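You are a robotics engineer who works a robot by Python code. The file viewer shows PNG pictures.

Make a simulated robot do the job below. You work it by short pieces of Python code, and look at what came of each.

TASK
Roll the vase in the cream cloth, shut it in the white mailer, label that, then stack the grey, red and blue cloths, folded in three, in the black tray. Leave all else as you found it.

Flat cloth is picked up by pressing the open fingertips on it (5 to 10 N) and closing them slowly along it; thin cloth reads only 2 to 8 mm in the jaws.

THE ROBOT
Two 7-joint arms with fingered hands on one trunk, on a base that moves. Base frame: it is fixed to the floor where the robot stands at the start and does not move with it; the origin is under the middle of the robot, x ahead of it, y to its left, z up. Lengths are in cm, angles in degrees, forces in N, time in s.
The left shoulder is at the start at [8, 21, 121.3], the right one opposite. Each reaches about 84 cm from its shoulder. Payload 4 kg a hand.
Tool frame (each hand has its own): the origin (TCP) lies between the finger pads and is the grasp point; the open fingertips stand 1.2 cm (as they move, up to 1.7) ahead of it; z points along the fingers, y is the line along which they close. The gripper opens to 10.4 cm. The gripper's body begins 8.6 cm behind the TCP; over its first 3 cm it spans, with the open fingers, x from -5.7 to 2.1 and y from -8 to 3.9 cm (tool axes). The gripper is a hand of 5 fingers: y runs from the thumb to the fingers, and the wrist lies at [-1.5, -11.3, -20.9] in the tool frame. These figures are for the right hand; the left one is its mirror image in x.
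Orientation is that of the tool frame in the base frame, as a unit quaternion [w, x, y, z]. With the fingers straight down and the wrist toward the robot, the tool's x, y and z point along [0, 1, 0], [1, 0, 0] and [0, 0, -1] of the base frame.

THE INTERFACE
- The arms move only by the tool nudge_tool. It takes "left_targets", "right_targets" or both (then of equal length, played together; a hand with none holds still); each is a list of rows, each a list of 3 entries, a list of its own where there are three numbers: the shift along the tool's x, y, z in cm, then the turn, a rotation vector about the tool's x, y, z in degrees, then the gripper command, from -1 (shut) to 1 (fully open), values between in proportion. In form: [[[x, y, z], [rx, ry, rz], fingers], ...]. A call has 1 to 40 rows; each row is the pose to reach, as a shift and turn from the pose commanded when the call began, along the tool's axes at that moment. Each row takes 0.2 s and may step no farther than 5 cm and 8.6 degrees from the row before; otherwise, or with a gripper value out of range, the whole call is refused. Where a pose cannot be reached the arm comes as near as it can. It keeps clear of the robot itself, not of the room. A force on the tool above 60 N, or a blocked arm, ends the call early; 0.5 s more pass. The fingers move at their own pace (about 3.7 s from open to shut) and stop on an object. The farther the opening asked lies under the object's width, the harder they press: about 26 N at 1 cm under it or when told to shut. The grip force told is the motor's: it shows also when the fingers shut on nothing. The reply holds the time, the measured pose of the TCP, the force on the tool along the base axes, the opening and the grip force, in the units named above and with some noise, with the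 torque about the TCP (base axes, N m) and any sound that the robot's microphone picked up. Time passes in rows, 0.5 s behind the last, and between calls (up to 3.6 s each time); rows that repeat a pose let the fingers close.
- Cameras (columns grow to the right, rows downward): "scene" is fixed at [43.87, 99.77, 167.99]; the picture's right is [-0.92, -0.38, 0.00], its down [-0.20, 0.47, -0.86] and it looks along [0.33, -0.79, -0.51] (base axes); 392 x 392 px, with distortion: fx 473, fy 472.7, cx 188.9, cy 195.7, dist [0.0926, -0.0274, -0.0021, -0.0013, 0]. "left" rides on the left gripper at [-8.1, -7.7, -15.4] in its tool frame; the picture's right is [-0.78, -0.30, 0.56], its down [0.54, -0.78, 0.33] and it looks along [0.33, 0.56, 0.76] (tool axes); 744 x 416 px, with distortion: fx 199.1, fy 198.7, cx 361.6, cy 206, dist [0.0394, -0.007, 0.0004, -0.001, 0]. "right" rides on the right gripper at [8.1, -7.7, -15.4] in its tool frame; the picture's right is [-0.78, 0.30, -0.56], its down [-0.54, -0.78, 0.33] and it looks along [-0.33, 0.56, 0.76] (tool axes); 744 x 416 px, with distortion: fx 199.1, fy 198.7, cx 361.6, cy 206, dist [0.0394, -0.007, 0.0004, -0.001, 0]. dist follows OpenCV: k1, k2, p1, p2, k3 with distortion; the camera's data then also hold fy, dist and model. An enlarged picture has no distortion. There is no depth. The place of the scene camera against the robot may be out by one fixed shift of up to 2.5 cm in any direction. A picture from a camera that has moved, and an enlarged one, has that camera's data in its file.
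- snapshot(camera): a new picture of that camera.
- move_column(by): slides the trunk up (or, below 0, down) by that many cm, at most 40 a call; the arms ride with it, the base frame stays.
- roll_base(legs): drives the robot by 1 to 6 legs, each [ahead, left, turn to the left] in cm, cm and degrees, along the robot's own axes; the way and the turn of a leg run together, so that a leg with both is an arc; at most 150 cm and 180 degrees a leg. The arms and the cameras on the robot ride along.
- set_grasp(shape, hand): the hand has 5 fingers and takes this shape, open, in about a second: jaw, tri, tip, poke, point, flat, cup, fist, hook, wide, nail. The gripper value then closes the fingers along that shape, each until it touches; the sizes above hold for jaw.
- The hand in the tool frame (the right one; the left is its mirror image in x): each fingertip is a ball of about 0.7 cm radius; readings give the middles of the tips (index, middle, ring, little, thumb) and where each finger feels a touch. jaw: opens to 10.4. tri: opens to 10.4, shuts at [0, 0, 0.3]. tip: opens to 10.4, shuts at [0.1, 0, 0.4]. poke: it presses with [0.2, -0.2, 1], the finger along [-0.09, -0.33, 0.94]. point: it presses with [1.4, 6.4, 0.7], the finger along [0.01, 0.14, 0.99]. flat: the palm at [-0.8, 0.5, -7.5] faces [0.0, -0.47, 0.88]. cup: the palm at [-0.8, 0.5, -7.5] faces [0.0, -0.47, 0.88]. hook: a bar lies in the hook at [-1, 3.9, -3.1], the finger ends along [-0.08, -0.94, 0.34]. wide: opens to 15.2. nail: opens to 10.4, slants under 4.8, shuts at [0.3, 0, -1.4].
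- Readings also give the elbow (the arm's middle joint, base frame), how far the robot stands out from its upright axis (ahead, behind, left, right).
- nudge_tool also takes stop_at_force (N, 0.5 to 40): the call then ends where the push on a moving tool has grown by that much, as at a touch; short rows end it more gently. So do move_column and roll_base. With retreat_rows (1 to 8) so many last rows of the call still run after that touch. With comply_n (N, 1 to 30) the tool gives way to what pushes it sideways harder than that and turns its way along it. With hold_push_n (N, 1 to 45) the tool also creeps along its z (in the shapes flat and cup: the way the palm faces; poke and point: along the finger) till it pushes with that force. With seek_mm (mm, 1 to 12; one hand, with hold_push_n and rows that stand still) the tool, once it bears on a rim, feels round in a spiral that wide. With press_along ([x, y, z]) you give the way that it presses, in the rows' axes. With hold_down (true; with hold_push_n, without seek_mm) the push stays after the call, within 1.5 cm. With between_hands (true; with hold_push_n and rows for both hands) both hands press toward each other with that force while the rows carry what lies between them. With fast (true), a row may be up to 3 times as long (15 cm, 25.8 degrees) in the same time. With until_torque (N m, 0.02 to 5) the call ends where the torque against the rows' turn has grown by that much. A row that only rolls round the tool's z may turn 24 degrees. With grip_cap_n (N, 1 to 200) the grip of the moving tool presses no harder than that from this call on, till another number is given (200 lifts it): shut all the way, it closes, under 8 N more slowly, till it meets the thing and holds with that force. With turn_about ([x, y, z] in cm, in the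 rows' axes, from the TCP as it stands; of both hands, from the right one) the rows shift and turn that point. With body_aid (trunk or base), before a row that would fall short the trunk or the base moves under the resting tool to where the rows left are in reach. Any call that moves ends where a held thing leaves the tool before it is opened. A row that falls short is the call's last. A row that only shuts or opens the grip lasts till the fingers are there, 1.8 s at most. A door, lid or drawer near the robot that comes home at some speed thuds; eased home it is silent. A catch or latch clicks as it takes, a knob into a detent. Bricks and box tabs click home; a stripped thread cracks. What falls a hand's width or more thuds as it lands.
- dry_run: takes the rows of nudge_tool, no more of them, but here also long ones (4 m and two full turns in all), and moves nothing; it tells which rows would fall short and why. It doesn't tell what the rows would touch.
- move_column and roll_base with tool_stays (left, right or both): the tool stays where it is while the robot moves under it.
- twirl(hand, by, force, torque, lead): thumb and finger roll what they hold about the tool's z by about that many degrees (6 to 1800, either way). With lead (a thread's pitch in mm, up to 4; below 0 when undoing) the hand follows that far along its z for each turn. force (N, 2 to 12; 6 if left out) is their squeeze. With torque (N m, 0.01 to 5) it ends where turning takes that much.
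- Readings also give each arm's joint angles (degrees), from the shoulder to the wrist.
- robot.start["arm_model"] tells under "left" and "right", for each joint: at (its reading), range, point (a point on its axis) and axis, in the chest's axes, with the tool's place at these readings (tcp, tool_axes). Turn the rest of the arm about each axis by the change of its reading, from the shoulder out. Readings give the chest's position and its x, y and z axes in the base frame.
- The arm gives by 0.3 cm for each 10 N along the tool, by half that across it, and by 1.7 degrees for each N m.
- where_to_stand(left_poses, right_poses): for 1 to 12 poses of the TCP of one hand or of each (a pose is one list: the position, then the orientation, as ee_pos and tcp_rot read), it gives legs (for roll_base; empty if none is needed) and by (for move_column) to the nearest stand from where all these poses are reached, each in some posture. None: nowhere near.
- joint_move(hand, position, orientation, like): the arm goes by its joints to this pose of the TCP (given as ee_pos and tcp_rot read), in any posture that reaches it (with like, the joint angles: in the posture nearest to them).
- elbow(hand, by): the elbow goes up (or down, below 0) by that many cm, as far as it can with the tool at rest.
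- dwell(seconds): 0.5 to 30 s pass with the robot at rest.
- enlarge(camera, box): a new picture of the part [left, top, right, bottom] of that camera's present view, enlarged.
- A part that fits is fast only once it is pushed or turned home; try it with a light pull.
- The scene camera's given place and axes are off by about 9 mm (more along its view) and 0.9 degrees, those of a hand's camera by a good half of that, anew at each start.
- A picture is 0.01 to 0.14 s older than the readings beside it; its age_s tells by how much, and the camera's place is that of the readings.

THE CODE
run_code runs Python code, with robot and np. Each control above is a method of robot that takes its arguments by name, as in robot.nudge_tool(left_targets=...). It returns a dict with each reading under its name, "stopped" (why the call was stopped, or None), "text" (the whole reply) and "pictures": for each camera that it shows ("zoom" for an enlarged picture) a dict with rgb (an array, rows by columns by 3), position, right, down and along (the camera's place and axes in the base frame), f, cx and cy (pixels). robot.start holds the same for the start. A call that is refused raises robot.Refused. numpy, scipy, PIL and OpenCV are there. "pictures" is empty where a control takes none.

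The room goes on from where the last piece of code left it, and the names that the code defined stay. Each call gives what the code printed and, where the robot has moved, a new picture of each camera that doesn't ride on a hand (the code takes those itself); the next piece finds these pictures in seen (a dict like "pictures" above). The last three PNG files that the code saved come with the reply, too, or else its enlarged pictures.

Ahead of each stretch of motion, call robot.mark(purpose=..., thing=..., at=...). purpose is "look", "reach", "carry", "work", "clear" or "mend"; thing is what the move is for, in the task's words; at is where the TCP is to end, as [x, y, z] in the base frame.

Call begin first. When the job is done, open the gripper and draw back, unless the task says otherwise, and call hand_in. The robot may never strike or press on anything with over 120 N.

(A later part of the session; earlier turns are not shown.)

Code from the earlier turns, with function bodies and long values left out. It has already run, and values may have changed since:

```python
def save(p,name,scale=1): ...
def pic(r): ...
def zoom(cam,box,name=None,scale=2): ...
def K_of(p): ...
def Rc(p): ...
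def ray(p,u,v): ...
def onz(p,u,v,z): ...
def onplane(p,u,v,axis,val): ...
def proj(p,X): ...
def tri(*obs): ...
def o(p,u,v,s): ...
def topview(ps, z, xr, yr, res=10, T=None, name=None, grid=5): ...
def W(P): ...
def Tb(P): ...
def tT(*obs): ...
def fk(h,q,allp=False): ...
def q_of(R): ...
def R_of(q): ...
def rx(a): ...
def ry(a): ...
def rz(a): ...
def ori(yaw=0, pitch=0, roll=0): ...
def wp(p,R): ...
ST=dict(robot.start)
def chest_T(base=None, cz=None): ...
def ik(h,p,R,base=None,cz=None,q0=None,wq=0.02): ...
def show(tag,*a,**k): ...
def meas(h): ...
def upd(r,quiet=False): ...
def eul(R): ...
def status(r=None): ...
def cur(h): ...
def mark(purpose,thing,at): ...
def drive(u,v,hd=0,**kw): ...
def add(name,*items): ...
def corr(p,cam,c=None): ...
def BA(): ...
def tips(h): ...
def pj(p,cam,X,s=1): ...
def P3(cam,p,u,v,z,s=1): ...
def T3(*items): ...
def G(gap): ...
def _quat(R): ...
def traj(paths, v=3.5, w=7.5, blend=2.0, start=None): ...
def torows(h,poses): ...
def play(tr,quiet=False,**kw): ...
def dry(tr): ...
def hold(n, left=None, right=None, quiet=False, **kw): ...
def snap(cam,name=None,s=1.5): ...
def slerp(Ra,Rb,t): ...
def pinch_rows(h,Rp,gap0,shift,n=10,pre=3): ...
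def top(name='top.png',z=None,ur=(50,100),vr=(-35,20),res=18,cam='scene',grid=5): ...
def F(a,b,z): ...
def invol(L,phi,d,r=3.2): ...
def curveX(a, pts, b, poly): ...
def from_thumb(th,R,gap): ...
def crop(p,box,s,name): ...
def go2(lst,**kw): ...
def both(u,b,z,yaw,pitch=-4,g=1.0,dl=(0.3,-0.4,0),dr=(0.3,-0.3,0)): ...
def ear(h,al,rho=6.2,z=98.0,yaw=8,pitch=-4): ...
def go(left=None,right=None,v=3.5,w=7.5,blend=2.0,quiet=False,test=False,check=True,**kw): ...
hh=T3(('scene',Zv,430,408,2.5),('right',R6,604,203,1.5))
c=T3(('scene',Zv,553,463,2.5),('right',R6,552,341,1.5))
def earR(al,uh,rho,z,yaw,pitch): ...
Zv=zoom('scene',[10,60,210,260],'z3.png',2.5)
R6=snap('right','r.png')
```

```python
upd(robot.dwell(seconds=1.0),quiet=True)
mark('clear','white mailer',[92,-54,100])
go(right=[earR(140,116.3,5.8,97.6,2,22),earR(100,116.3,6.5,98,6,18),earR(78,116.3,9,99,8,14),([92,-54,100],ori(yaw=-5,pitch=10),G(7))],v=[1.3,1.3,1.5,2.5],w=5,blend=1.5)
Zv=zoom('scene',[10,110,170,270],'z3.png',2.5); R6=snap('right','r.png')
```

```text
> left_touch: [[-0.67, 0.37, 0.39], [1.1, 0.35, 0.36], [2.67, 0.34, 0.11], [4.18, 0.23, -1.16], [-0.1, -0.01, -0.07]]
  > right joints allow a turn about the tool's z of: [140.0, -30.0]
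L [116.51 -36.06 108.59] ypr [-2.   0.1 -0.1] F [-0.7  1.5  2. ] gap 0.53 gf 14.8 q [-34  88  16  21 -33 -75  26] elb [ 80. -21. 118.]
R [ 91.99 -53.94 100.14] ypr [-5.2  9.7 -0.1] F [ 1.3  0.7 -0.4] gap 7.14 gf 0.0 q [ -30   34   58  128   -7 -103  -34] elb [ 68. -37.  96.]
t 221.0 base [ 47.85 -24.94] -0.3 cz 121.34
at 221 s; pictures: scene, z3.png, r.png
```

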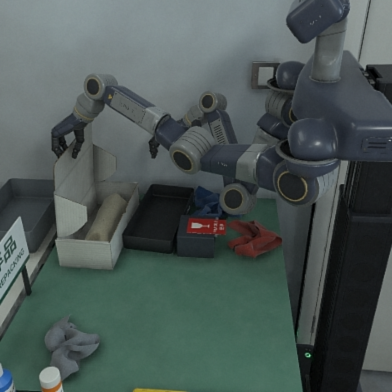

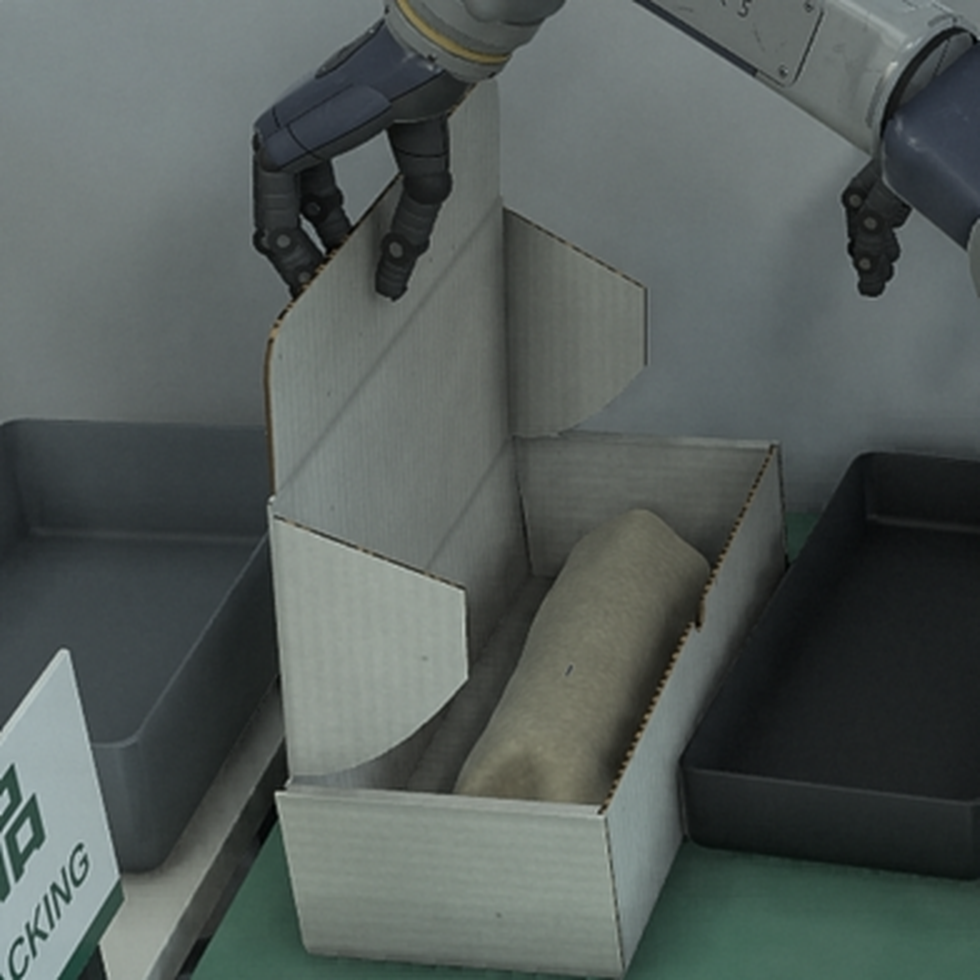

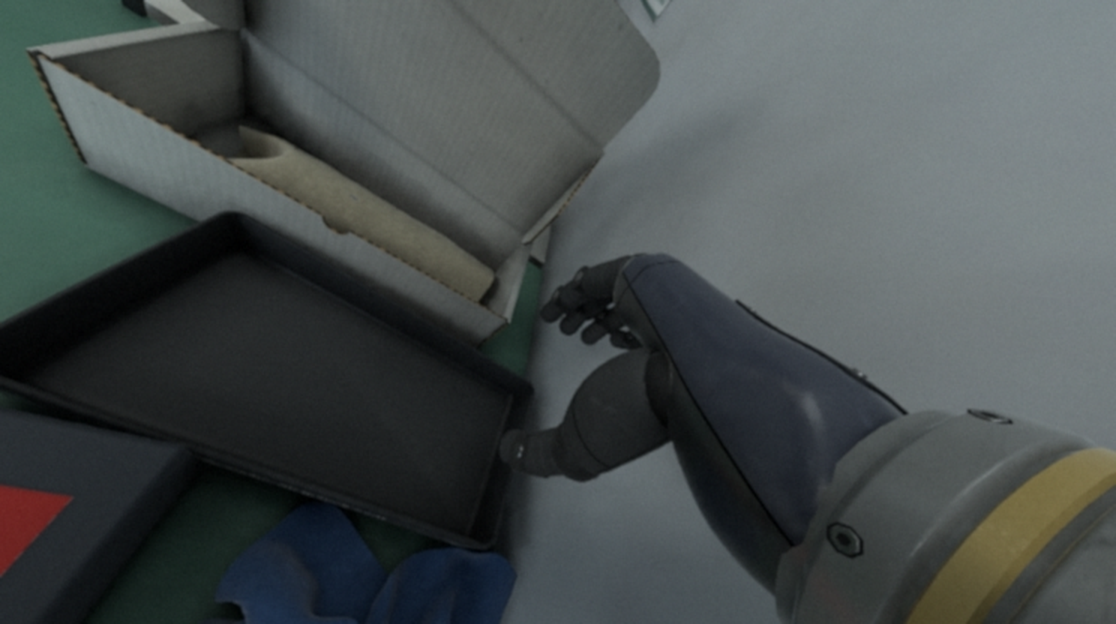

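```python
FL=P3('scene',Zv,276,791,89.85,2.5); NL=P3('scene',Zv,603,815,89.85,2.5); NR=P3('scene',Zv,777,445,89.85,2.5); FR=P3('scene',Zv,514,434,89.85,2.5); print(FL,NL,NR,FR)
print('yaw',np.degrees(np.arctan2(-(NL-NR)[0],(NL-NR)[1])))
print('R ear hinge',P3('scene',Zv,504,208,103.8,2.5),'outer',P3('scene',Zv,646,289,100.6,2.5),P3('scene',Zv,647,365,95.4,2.5))
print('L ear hinge',P3('scene',Zv,276,516,103.8,2.5),'outer',P3('scene',Zv,464,589,100.6,2.5),P3('scene',Zv,468,677,95.4,2.5))
print(T3(('scene',Zv,646,289,2.5),('right',R6,551,217,1.5)),T3(('scene',Zv,504,208,2.5),('right',R6,600,156,1.5)))
```

```text
[118.7  -20.7   89.85] [103.38 -20.14  89.85] [101.96 -54.51  89.85] [116.77 -54.59  89.85]
yaw -2.3692055933010074
R ear hinge [115.62 -54.13 103.8 ] outer [107.67 -51.56 100.6 ] [108.38 -52.87  95.4 ]
L ear hinge [116.92 -21.86 103.8 ] outer [108.9  -21.65 100.6 ] [109.58 -22.48  95.4 ]
(array([107.91, -52.71,  99.8 ]), [0.22, 0.22]) (array([115.74, -54.47, 103.83]), [0.18, 0.18])
at 221 s; pictures: none, as the robot has not moved
```

```python
BY=-2.5; HG=np.array([117.9,-36.1,89.9]); LL=14.6
def BX(x,y,b=0): return HG+rz(BY)@np.array([-x,b,y])   # x toward the robot from the hinge, y above it
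def chain(th,ph,d):
    t=np.radians(th); f=np.radians(th-ph); return np.array([LL*np.cos(t)+d*np.cos(f),LL*np.sin(t)+d*np.sin(f)])
def pinchpose(th,ph,pitch,d=3.85):
    R=ori(yaw=BY,pitch=pitch); c=BX(*chain(th,ph,d)); return (c-R@np.array([0,0.2,0.3]),R,None)
print(pinchpose(86.3,0,0)[0],cur('left')[0])
mark('work','white mailer',pinchpose(106,108,75)[0])
go(left=[pinchpose(88,3,25),pinchpose(93,25,48),pinchpose(98,50,62)],v=0.6,w=3.5,blend=1.5,stop_at_force=25)
Zv=zoom('scene',[10,110,170,270],'z3.png',2.5); R6=snap('right','r.png')
```

```text
[116.51 -36.04 108.61] [116.7 -36.3 108.6]
  > left_touch: [[-0.48, 0.38, 0.17], [1.08, 0.29, 0.1], [2.79, 0.29, -0.22], [4.74, 1.71, -3.73], [0.05, -0.04, 0.22]]
  > left joints allow a turn about the tool's z of: [20.0, -100.0]
L [116.52 -36.04 107.52] ypr [-3.  61.8  0.6] F [-1.8 -0.4  9.9] gap 0.64 gf 15.3 q [-38  42  -1  63 -84 -35  76] elb [ 70. -16.  98.]
R [ 91.92 -53.94 100.1 ] ypr [-5.2  9.7 -0.1] F [ 1.   0.6 -0.4] gap 7.14 gf 0.0 q [ -30   33   58  127   -7 -102  -34] elb [ 68. -37.  96.]
t 225.4 base [ 47.85 -24.94] -0.3 cz 121.44
at 225 s; pictures: scene, z3.png, r.png
```

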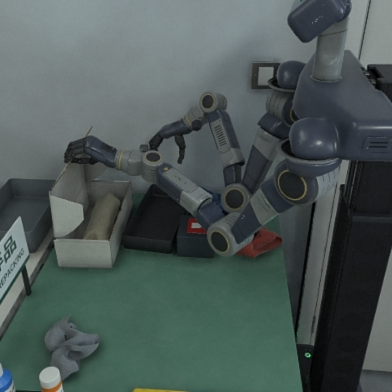

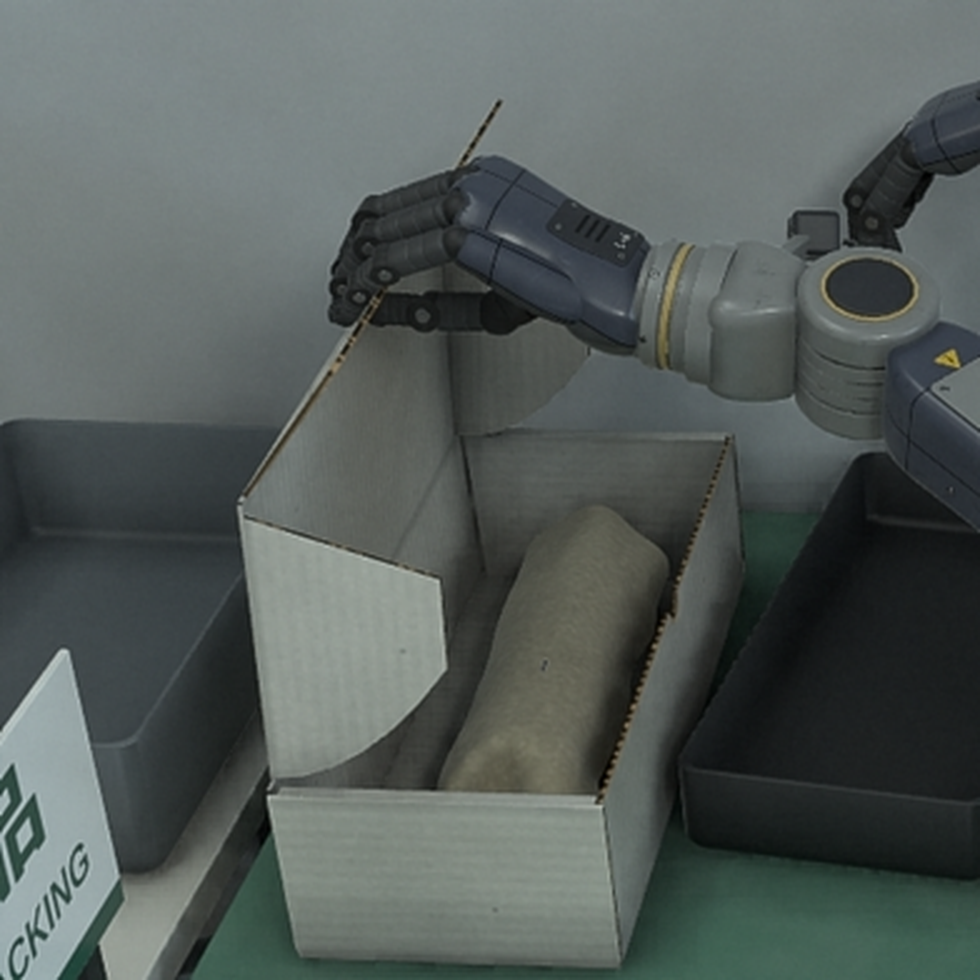

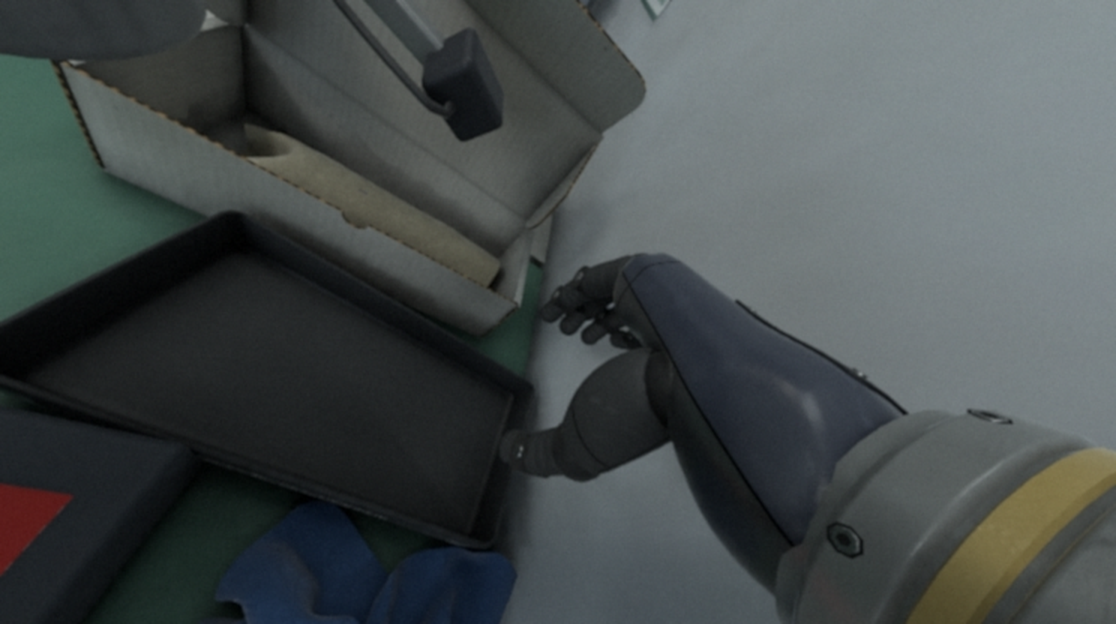

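```python
def boxpose(Z,fl,nl,nr,fr=None,s=2.5):
    FL=P3('scene',Z,*fl,89.85,s); NL=P3('scene',Z,*nl,89.85,s); NR=P3('scene',Z,*nr,89.85,s)
    print('FL',FL,'NL',NL,'NR',NR,'yaw %.1f'%np.degrees(np.arctan2(-(NL-NR)[0],(NL-NR)[1]))); return FL,NL,NR
FL,NL,NR=boxpose(Zv,(267,794),(598,803),(731,435))
def onv(Z,uv,v,s=2.5,cam='scene'):
    oo,w=ray(*o(corr(Z,cam),*uv,s)); oo=Tb(oo); w=Tb(w); return oo+w*(v-oo[1])/w[1]
print('crease L',onv(Zv,(243,500),-22.0))
print('R crease',T3(('right',R6,601,132,1.5),('scene',Zv,445,197,2.5)),'R top',T3(('right',R6,638,75,1.5),('scene',Zv,499,101,2.5)))
print(ST['left_fingertips'])
```

```text
FL [119.04 -20.44  89.85] NL [103.82 -21.01  89.85] NR [104.71 -55.43  89.85] yaw 1.5
crease L [118.34 -22.   104.46]
R crease (array([118.6 , -53.68, 104.72]), [0.17, 0.17]) R top (array([114.52, -52.04, 110.72]), [0.03, 0.03])
[[-0.5, 0.79, 0.39], [1.04, 0.79, 0.36], [2.79, 0.84, 0.11], [4.26, 1.23, -1.17], [0.04, -0.51, 0.01]]
at 225 s; pictures: none, as the robot has not moved
```

```python
BY=1.0; HG=np.array([119.7,-36.1,89.9])
print(pinchpose(87,32,62,3.7)[0],cur('left')[0])
go(left=[pinchpose(90,55,66,3.7),pinchpose(94,80,73,3.7),pinchpose(97,100,80,3.7)],v=0.4,w=3,blend=1.5,stop_at_force=20)
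Zv=zoom('scene',[10,110,170,270],'z3.png',2.5); R6=snap('right','r.png')
```

```text
[116.46 -36.16 107.48] [117.   -36.06 107.18]
  > left_touch: [[-0.58, 0.55, 0.43], [1.1, 0.45, 0.33], [2.75, 0.46, 0.19], [4.24, 0.39, -1.22], [-0.15, 0.12, 0.17]]
  > left joints allow a turn about the tool's z of: [100.0, -40.0]
L [116.94 -36.01 104.64] ypr [ 1.  80.7 -0.1] F [ 0.4  2.5 11.1] gap 0.53 gf 14.7 q [ -31   45  -19   39 -118  -56  123] elb [ 73. -14.  99.]
R [ 91.92 -53.95 100.11] ypr [-5.2  9.7 -0.1] F [ 1.1  0.7 -0.3] gap 7.14 gf 0.1 q [ -30   33   58  127   -7 -102  -34] elb [ 68. -37.  96.]
t 228.0 base [ 47.85 -24.94] -0.3 cz 121.43
at 228 s; pictures: scene, z3.png, r.png
```

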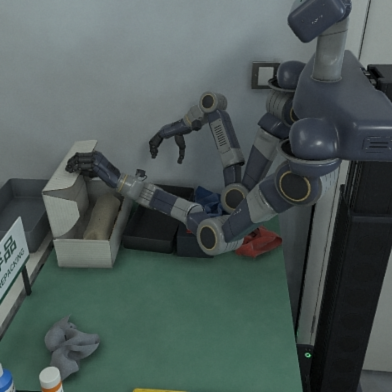

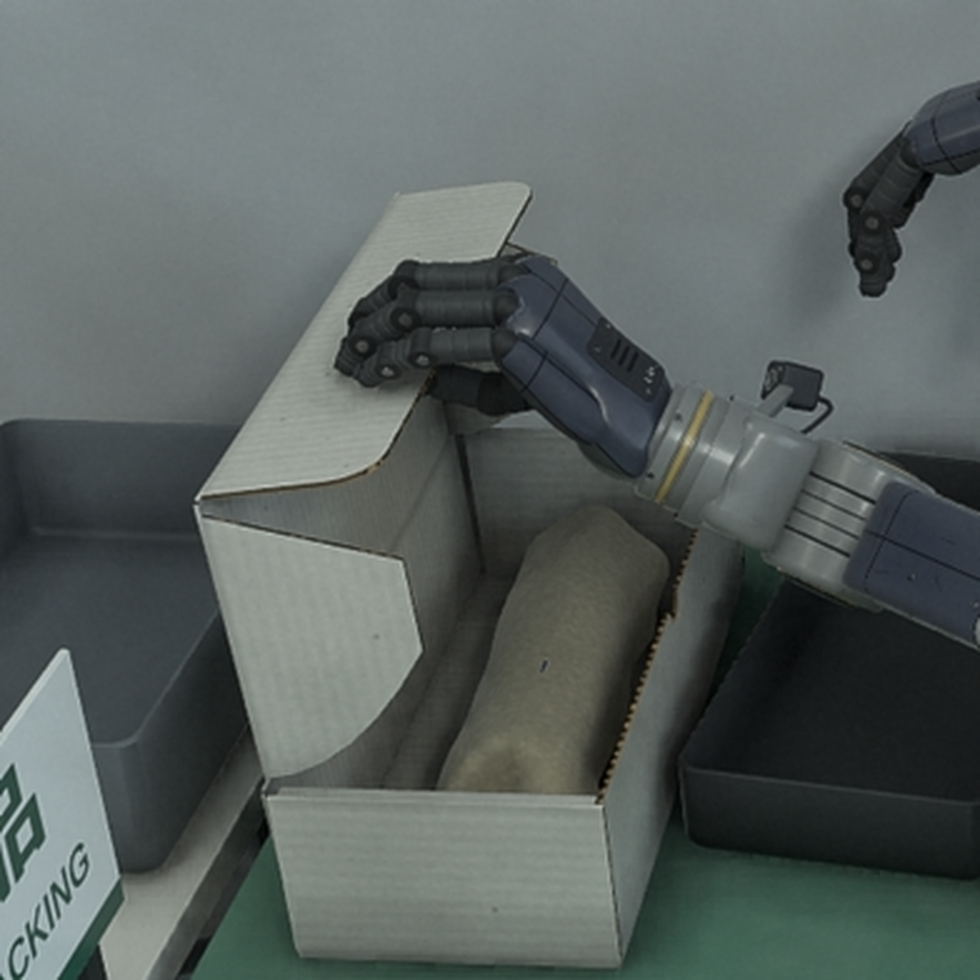

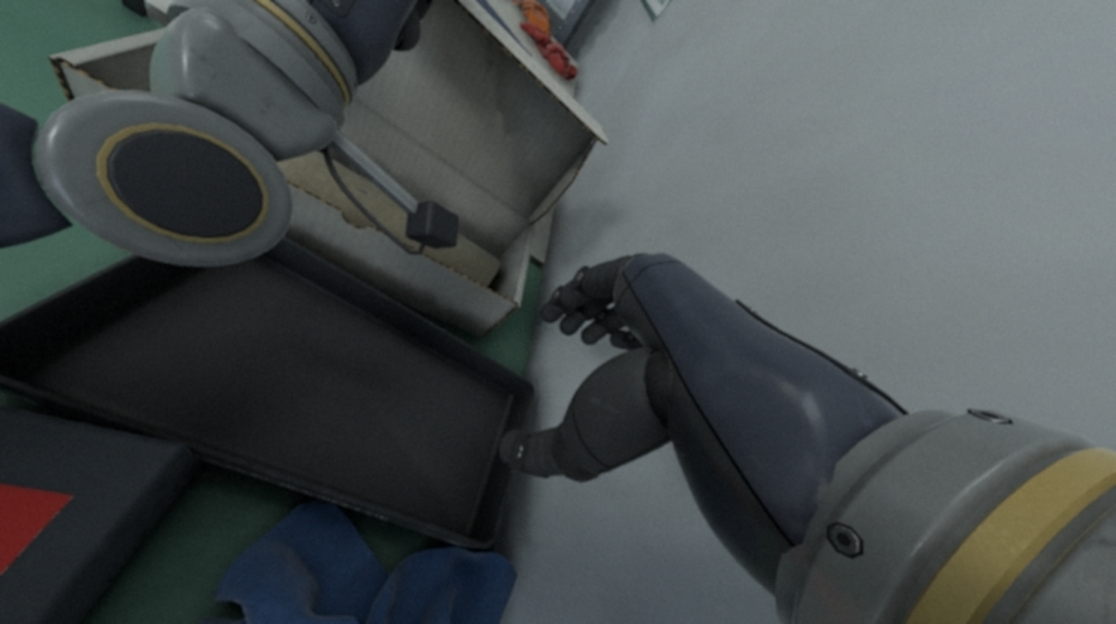

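```python
p,R=cur('left'); Rn=ori(yaw=1,pitch=86)
go(left=[(p+[0.45,0,-1.5],Rn,None)],v=0.3,w=2,blend=1.5,stop_at_force=14)
Zv=zoom('scene',[10,110,170,270],'z3.png',2.5); R6=snap('right','r.png')
```

```text
> left_touch: [[-0.59, 0.51, 0.52], [1.06, 0.48, 0.43], [2.74, 0.33, 0.3], -, [-0.06, -0.08, -0.07]]
  > left joints allow a turn about the tool's z of: [100.0, -10.0]
L [117.45 -36.01 103.14] ypr [ 0.6 86.8 -0.1] F [-0.8  3.8 11. ] gap 0.53 gf 14.8 q [ -32   50  -24   23 -123  -66  136] elb [ 75. -15. 101.]
R [ 91.9  -53.94 100.12] ypr [-5.2  9.7 -0.1] F [ 1.1  0.7 -0.4] gap 7.14 gf 0.0 q [ -30   33   58  127   -7 -102  -34] elb [ 68. -37.  96.]
t 229.8 base [ 47.85 -24.94] -0.3 cz 121.44
at 230 s; pictures: scene, z3.png, r.png
```

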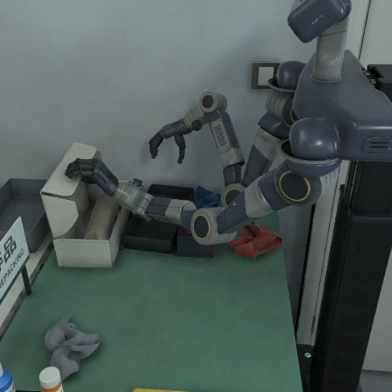

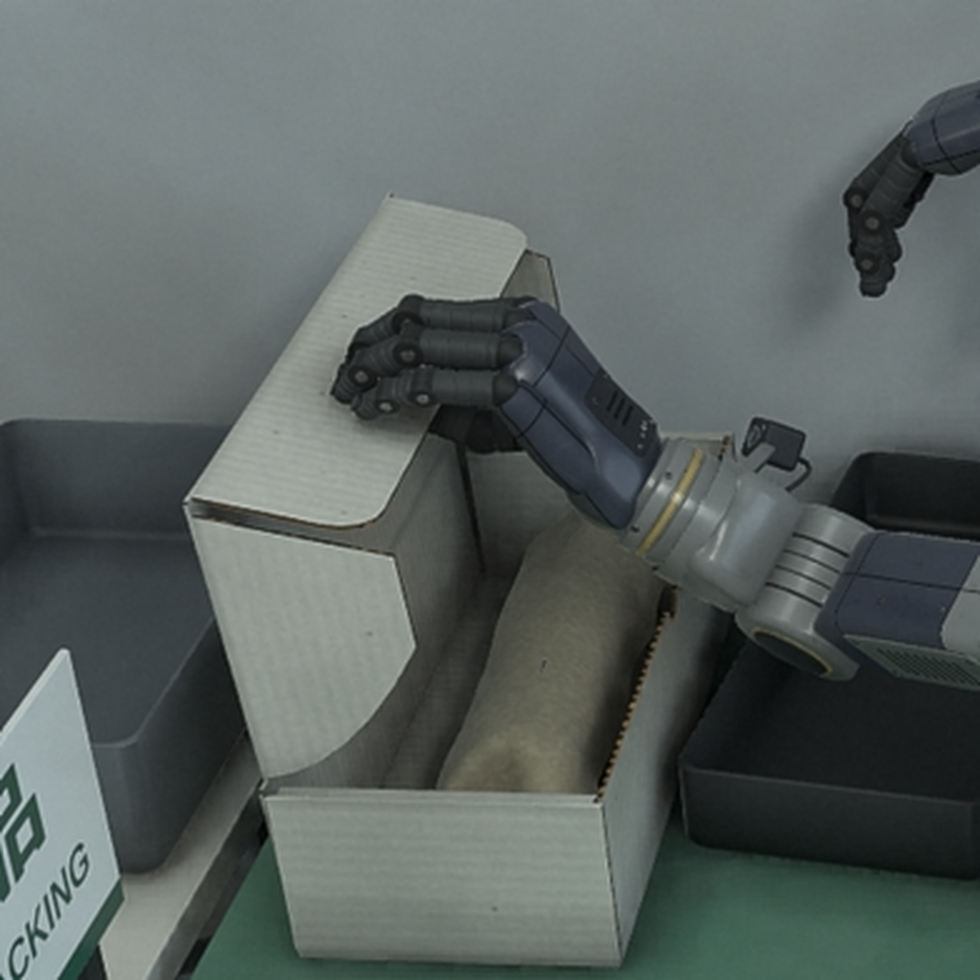

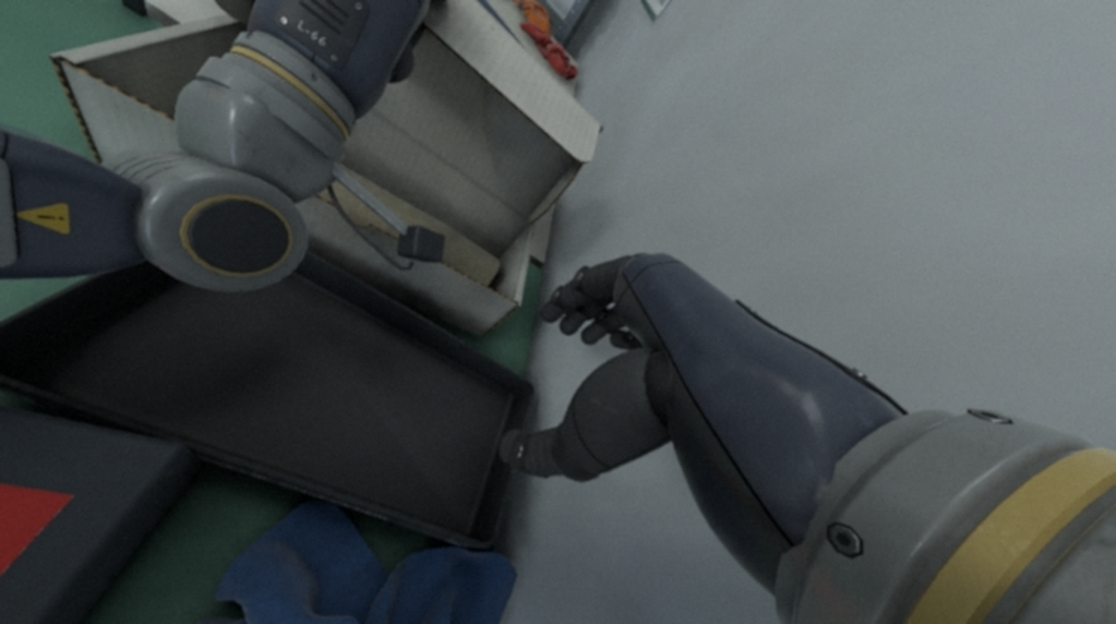

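```python
upd(robot.dwell(seconds=2.0),quiet=True)
mark('clear','white mailer',[102,-15,101])
go(left=[([117,-36,104.6],ori(yaw=1,pitch=75),G(3)),([116,-36,106],ori(yaw=1,pitch=68),G(6.5)),([114,-36,107.7],ori(yaw=0,pitch=62),G(9)),([104,-33,108],ori(yaw=-5,pitch=50),G(9)),([101,-14,102],ori(yaw=-35,pitch=20),G(6))],v=[0.4,0.45,0.8,2,2.5],w=[3,3,3,5,6],blend=1.5)
Zv=zoom('scene',[10,110,170,270],'z3.png',2.5); R6=snap('right','r.png'); L6=snap('left','l.png')
```

```text
> left joints allow a turn about the tool's z of: [180.0, -230.0]
L [100.94 -13.9  101.89] ypr [-35.1  20.   -0.1] F [0.2 1.  0.6] gap 6.16 gf 0.1 q [-10  30  17 109  27 -91 -31] elb [69. -7. 94.]
R [ 91.98 -53.93 100.08] ypr [-5.2  9.7 -0.1] F [ 1.1  0.7 -0.5] gap 7.14 gf 0.1 q [ -30   33   58  127   -7 -102  -34] elb [ 68. -37.  96.]
t 238.5 base [ 47.85 -24.94] -0.3 cz 121.39
at 239 s; pictures: scene, z3.png, r.png, l.png
```

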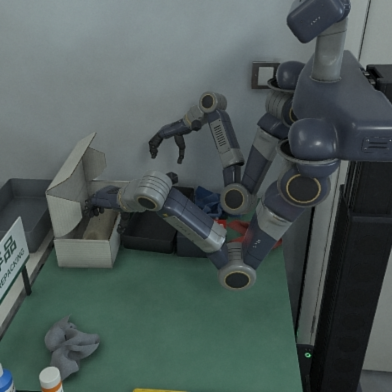

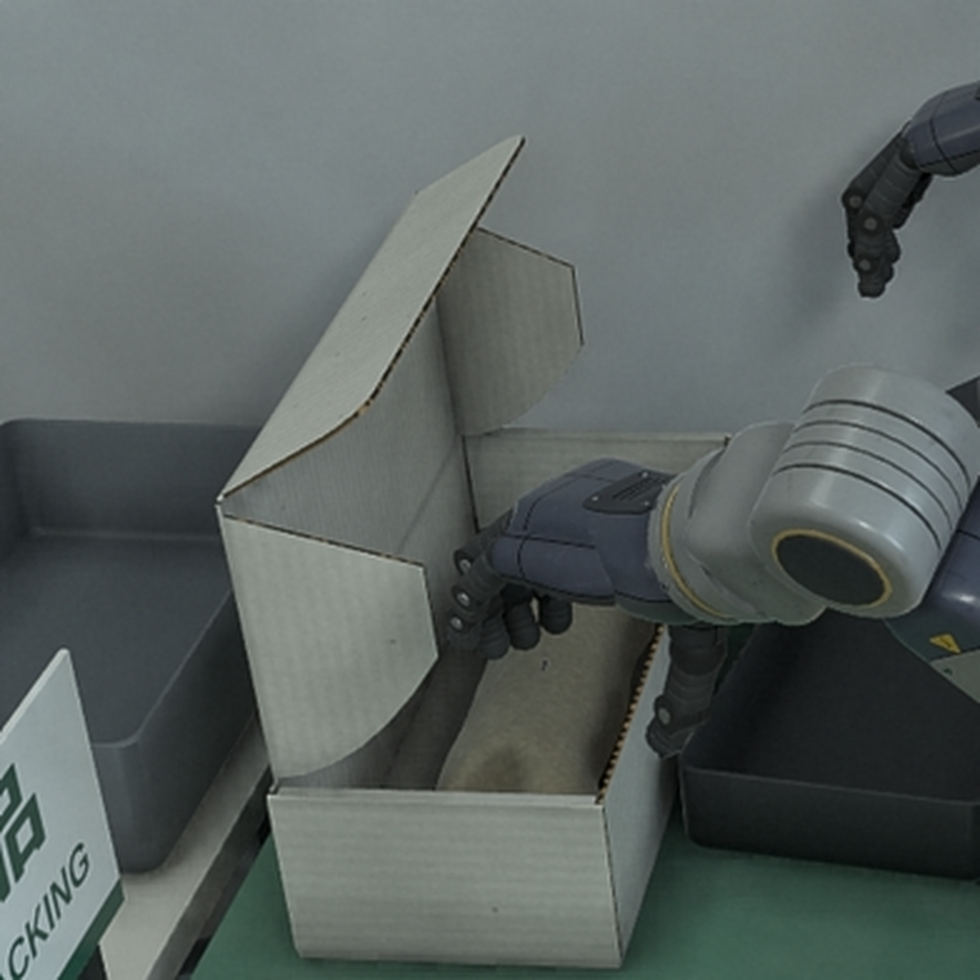

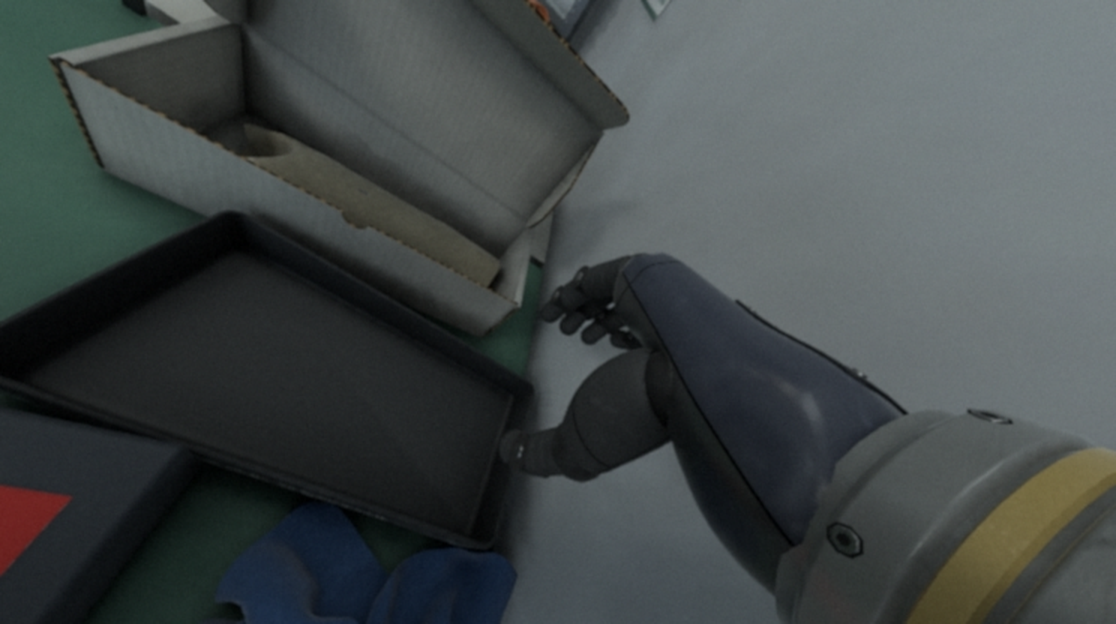

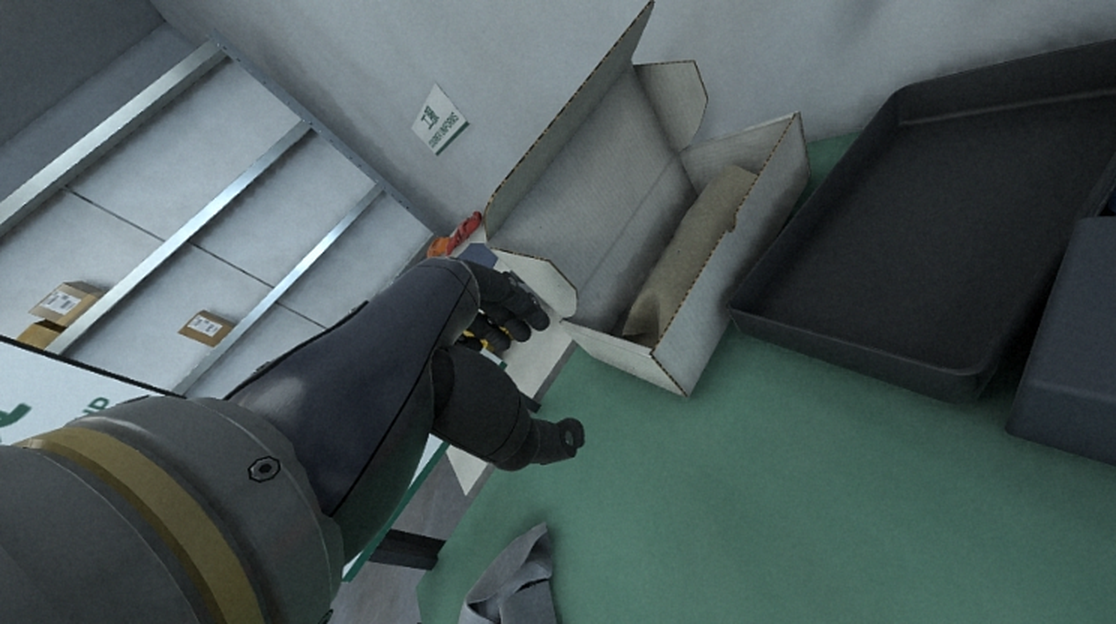

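```python
FL,NL,NR=boxpose(Zv,(267,794),(598,803),(731,435))
cL=onv(Zv,(222,498),-21.9); tL=onv(Zv,(372,398),-23.6); print(cL,tL,np.degrees(np.arctan2((tL-cL)[2],-(tL-cL)[0])),np.hypot((tL-cL)[0],(tL-cL)[2]))
print('R top',T3(('scene',Zv,523,137,2.5),('left',L6,653,3,1.5)),'R crease',T3(('scene',Zv,416,193,2.5),('right',R6,603,130,1.5)))
print('ears',T3(('scene',Zv,573,266,2.5),('left',L6,696,62,1.5)),T3(('scene',Zv,424,567,2.5),('left',L6,549,261,1.5)),T3(('scene',Zv,438,656,2.5),('left',L6,576,290,1.5)))
print('NL',T3(('scene',Zv,598,803,2.5),('left',L6,650,353,1.5),('right',R6,50,56,1.5)),'NR',T3(('scene',Zv,731,435,2.5),('left',L6,799,112,1.5),('right',R6,520,307,1.5)))
```

```text
FL [119.04 -20.44  89.85] NL [103.82 -21.01  89.85] NR [104.71 -55.43  89.85] yaw 1.5
[119.22 -21.9  104.58] [112.49 -23.6  108.86] 32.49126471617322 7.982979220431897
R top (array([113.73, -52.63, 108.46]), [0.09, 0.09]) R crease (array([120.29, -54.11, 104.62]), [0.09, 0.09])
ears (array([111.96, -53.23, 100.96]), [0.02, 0.02]) (array([111.07, -22.97, 100.97]), [0.14, 0.14]) (array([111.07, -23.01,  96.28]), [0.16, 0.16])
NL (array([103.87, -21.33,  89.81]), [0.16, 0.31, 0.21]) NR (array([105.01, -56.33,  89.5 ]), [0.16, 0.13, 0.04])
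at 239 s; pictures: none, as the robot has not moved
```

```python
BY=1.5; HG=np.array([119.7,-38.6,89.9])
def thumbxy(th,ph,d,off=1.05):
    f=np.radians(th-ph+90); return chain(th,ph,d)+off*np.array([np.cos(f),np.sin(f)])
def fingxy(th,s,off=0.85):
    t=np.radians(th); return np.array([s*np.cos(t)-off*np.sin(t),s*np.sin(t)+off*np.cos(t)])
def thumbpose(th,ph,d,pitch,gap,up=0):
    R=ori(yaw=BY,pitch=pitch); return (BX(*thumbxy(th,ph,d))+[0,0,up]+R[:,1]*(gap/2+0.72)-R[:,2]*0.25,R,G(gap))
def corner(th,ph,d,s=10,foff=0.85):
    T=thumbxy(th,ph,d); Fg=fingxy(th,s,foff); dd=Fg-T; gap=np.linalg.norm(dd)-1.45; pitch=np.degrees(np.arctan2(dd[1],-dd[0]))
    return thumbpose(th,ph,d,pitch,gap)
for a in [(47,78,5),(40,95,4.7),(36,110,4.5),(24,108,4.4)]:
    q=corner(*a); print(a,q[0],eul(q[1]),(q[2]+1)*5.2)
mark('reach','white mailer',thumbpose(91,58.5,5.5,5,7)[0])
pa=[([104,-46,113],ori(yaw=0,pitch=8),G(7)),thumbpose(91,58.5,5.5,5,7,up=4),thumbpose(91,58.5,5.5,5,7,up=0.3)]
go(right=pa,v=[3,2.5,1.2],quiet=True,grip_cap_n=25)
mark('work','white mailer',corner(47,78,5)[0])
go(right=[thumbpose(83,62,5.4,3,7),thumbpose(72,66,5.3,0,7.2),thumbpose(60,71,5.2,-3,7.3),corner(47,78,5,foff=1.2)],v=0.8,w=3,blend=1.5)
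Zv=zoom('scene',[10,110,170,270],'z3.png',2.5); L6=snap('left','l.png')
```

```text
(47, 78, 5) [109.24 -38.87  98.6 ] [ 1.5 -7.4  0. ] 7.206845605579039
(40, 95, 4.7) [108.74 -38.89  96.76] [ 1.5  7.  -0. ] 6.234061107625
(36, 110, 4.5) [108.8  -38.89  95.69] [ 1.5 17.3  0. ] 5.328786859605316
(24, 108, 4.4) [107.77 -38.91  93.38] [ 1.5 27.7  0. ] 5.382912709230255
  > right_touch: [[0.62, 4.1, 0.88], [-1.04, 4.23, 0.78], [-2.82, 3.73, 0.55], -, [0.04, -4.2, 0.98]]
  > right joints allow a turn about the tool's z of: [100.0, -100.0]
L [100.9  -13.85 101.92] ypr [-35.1  20.   -0.1] F [0.2 0.9 0.1] gap 6.16 gf 0.1 q [-10  30  17 109  27 -91 -31] elb [69. -7. 94.]
R [109.39 -38.81  98.82] ypr [ 1.4 -5.5 -0.4] F [ 1.1 -0.4  3.9] gap 7.81 gf 4.2 q [-29  57  37  76 -28 -91 -13] elb [ 76. -33. 104.]
t 247.5 base [ 47.85 -24.94] -0.3 cz 121.44
at 248 s; pictures: scene, z3.png, l.png
```

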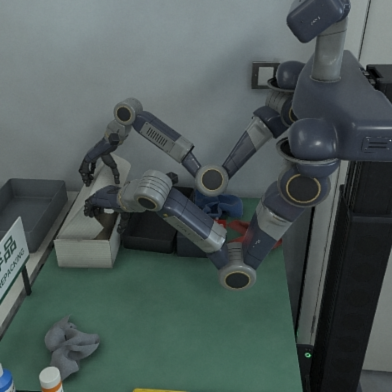

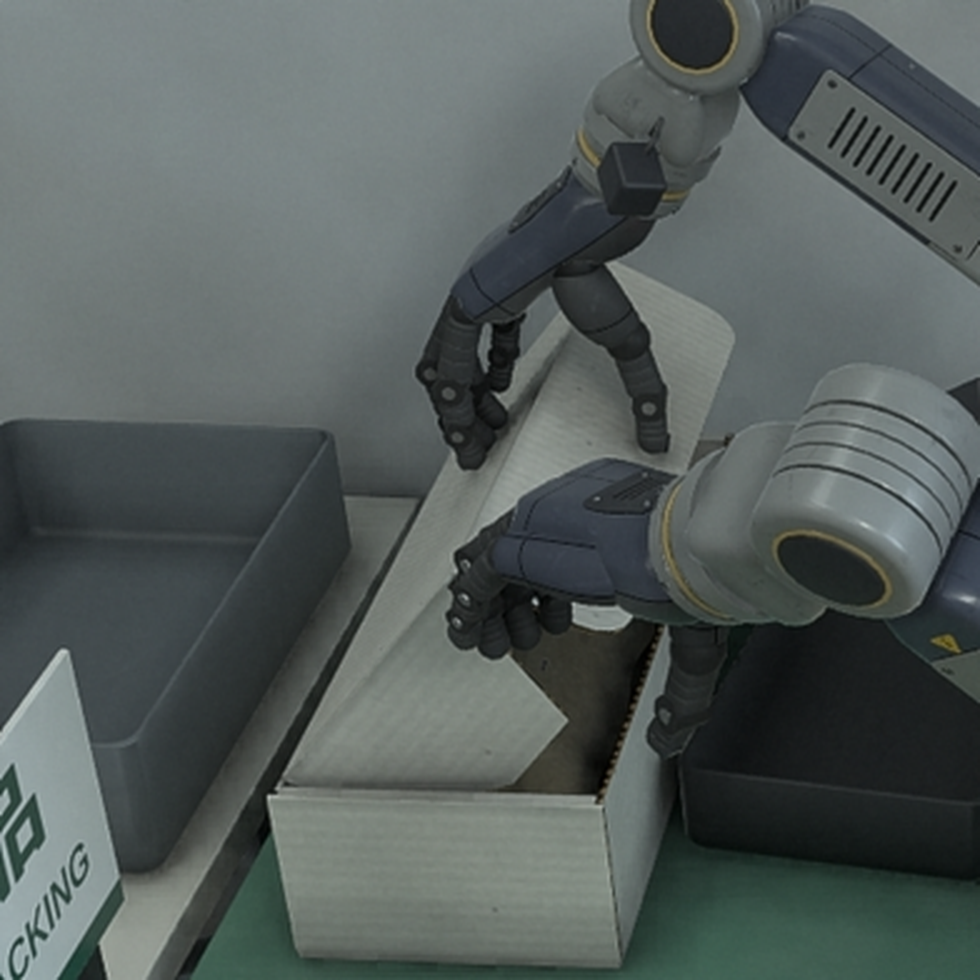

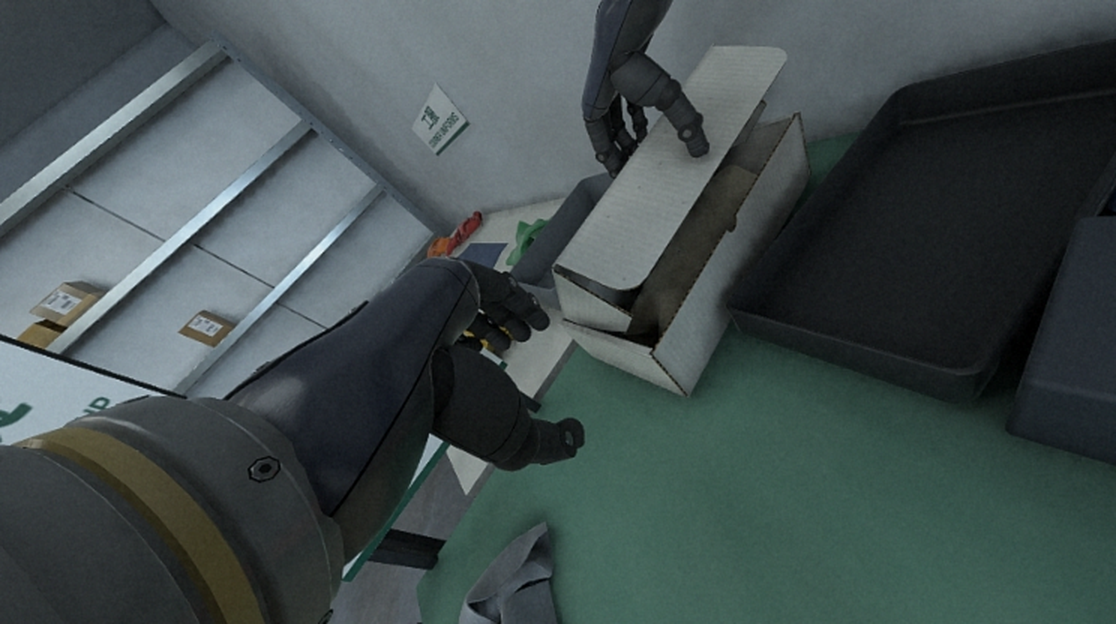

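```python
go(right=[corner(44,88,5.6,9.9),corner(40,100,5.3,9.9),corner(37,111,5.1,9.9)],v=0.35,w=2.5,blend=1.5)
print(tips('right'),ST.get('right_touch'))
Zv=zoom('scene',[10,110,170,270],'z3.png',2.5); ZA=zoom('left',[340,10,600,290],'l.png',1.5)
```

```text
> right_touch: [-, [-1.15, 3.28, 0.75], -, -, [-0.04, -3.34, 0.8]]
  > right joints allow a turn about the tool's z of: [170.0, -190.0]
L [100.9  -13.84 101.92] ypr [-35.1  20.   -0.1] F [0.3 1.  0. ] gap 6.16 gf 0.1 q [-10  30  17 109  27 -91 -31] elb [69. -7. 94.]
R [108.76 -38.85  95.69] ypr [ 1.4 19.7 -0.1] F [-2.3  0.8  4.5] gap 6.13 gf 4.9 q [-39  32  41  96 -14 -64 -10] elb [ 66. -36.  95.]
t 250.9 base [ 47.85 -24.94] -0.3 cz 121.44
[[112.47 -38.1   96.66]
 [112.58 -39.84  96.61]
 [112.34 -41.39  96.94]
 [111.99 -42.94  98.09]
 [105.2  -38.97  94.09]] [None, [-1.15, 3.28, 0.75], None, None, [-0.04, -3.34, 0.8]]
at 251 s; pictures: scene, z3.png, l.png
```

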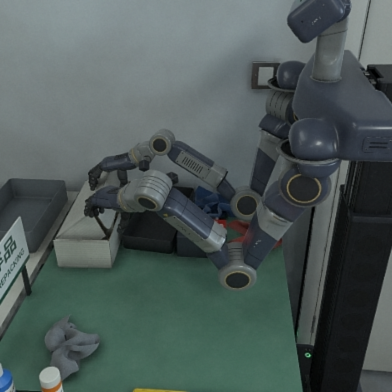

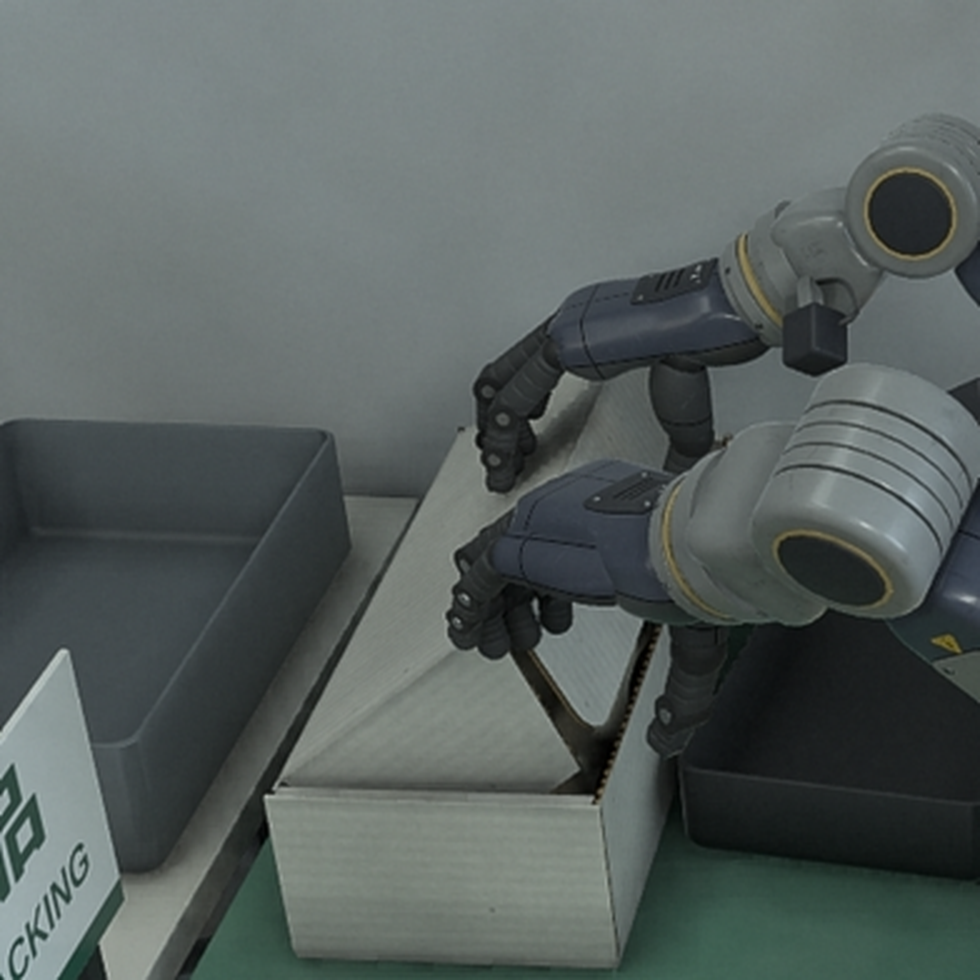

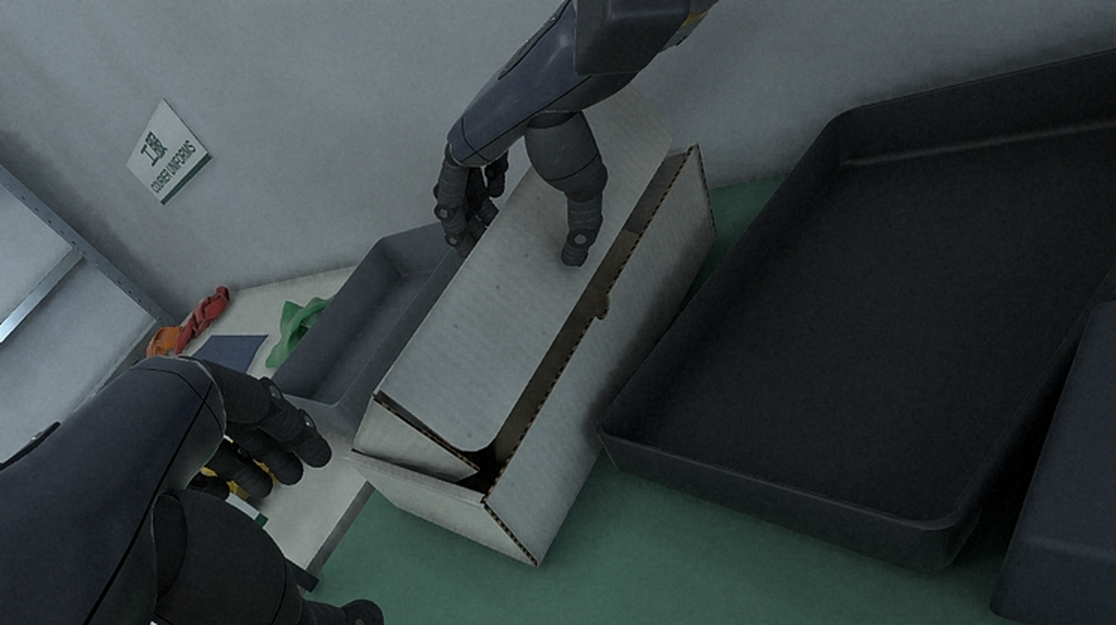

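```python
def lineXY(obs):
    # line along the box's length seen in several views -> (x,y) in box frame
    A=[];b=[]
    for cam,p,uv,s in obs:
        oo,w=ray(*o(corr(p,cam),*uv,s)); oo=rz(-BY)@(Tb(oo)-HG); w=rz(-BY)@Tb(w)
        n=np.array([w[2],-w[0]]); n/=np.linalg.norm(n); A.append(n); b.append(n@oo[[0,2]])
    x=np.linalg.lstsq(np.array(A),np.array(b),rcond=None)[0]; return np.array([-x[0],x[1]])
print('flap edge',lineXY([('scene',Zv,(612,712),2.5),('scene',Zv,(641,630),2.5),('left',ZA,(497,435),1.5),('left',ZA,(560,330),1.5)]))
print('wall top',lineXY([('scene',Zv,(601,790),2.5),('scene',Zv,(651,640),2.5),('left',ZA,(492,488),1.5),('left',ZA,(560,376),1.5)]))
```

```text
flap edge [15.66  2.89]
wall top [15.24 -0.03]
at 251 s; pictures: none, as the robot has not moved
```

```python
def corner2(th,ph,d,gap=6.1,cmd=5.3,foff=0.85):
    T=thumbxy(th,ph,d); ss=np.linspace(4,13,400); s=ss[np.argmin([abs(np.linalg.norm(fingxy(th,x,foff)-T)-gap-1.45) for x in ss])]
    dd=fingxy(th,s,foff)-T; p,R,g=thumbpose(th,ph,d,np.degrees(np.arctan2(dd[1],-dd[0])),gap); return (p,R,G(cmd))
q=corner2(38.3,105.4,5.65); print(q[0],eul(q[1]))
q=corner2(35.5,113,5.5); print(q[0],eul(q[1]))
go(right=[q],v=0.25,w=2,blend=1.5)
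print(tips('right'))
Zv=zoom('scene',[70,170,150,250],'z3.png',2.5); ZA=zoom('left',[340,60,540,270],'l.png',1.5)
```

```text
[108.47 -38.89  95.81] [ 1.5 22.3  0. ]
[109.02 -38.88  94.85] [ 1.5 21.4  0. ]
  > right_touch: [[0.58, 3.31, 0.76], [-1.08, 3.18, 0.59], [-2.7, 3.01, 0.29], -, [-0.03, -3.31, 0.73]]
  > right joints allow a turn about the tool's z of: [170.0, -190.0]
L [100.88 -13.86 101.92] ypr [-35.1  20.   -0.1] F [ 0.4  0.9 -0.2] gap 6.16 gf 0.2 q [-10  30  17 109  27 -91 -31] elb [69. -7. 94.]
R [108.93 -38.84  95.08] ypr [ 1.3 20.9 -0.2] F [-1.9 -0.3  5.2] gap 5.91 gf 4.9 q [-39  31  41  96 -13 -61 -10] elb [ 66. -36.  95.]
t 252.4 base [ 47.85 -24.94] -0.3 cz 121.44
[[112.59 -38.24  96.  ]
 [112.51 -39.85  96.12]
 [112.24 -41.44  96.44]
 [111.76 -43.11  97.39]
 [105.63 -38.93  93.5 ]]
at 252 s; pictures: scene, z3.png, l.png
```

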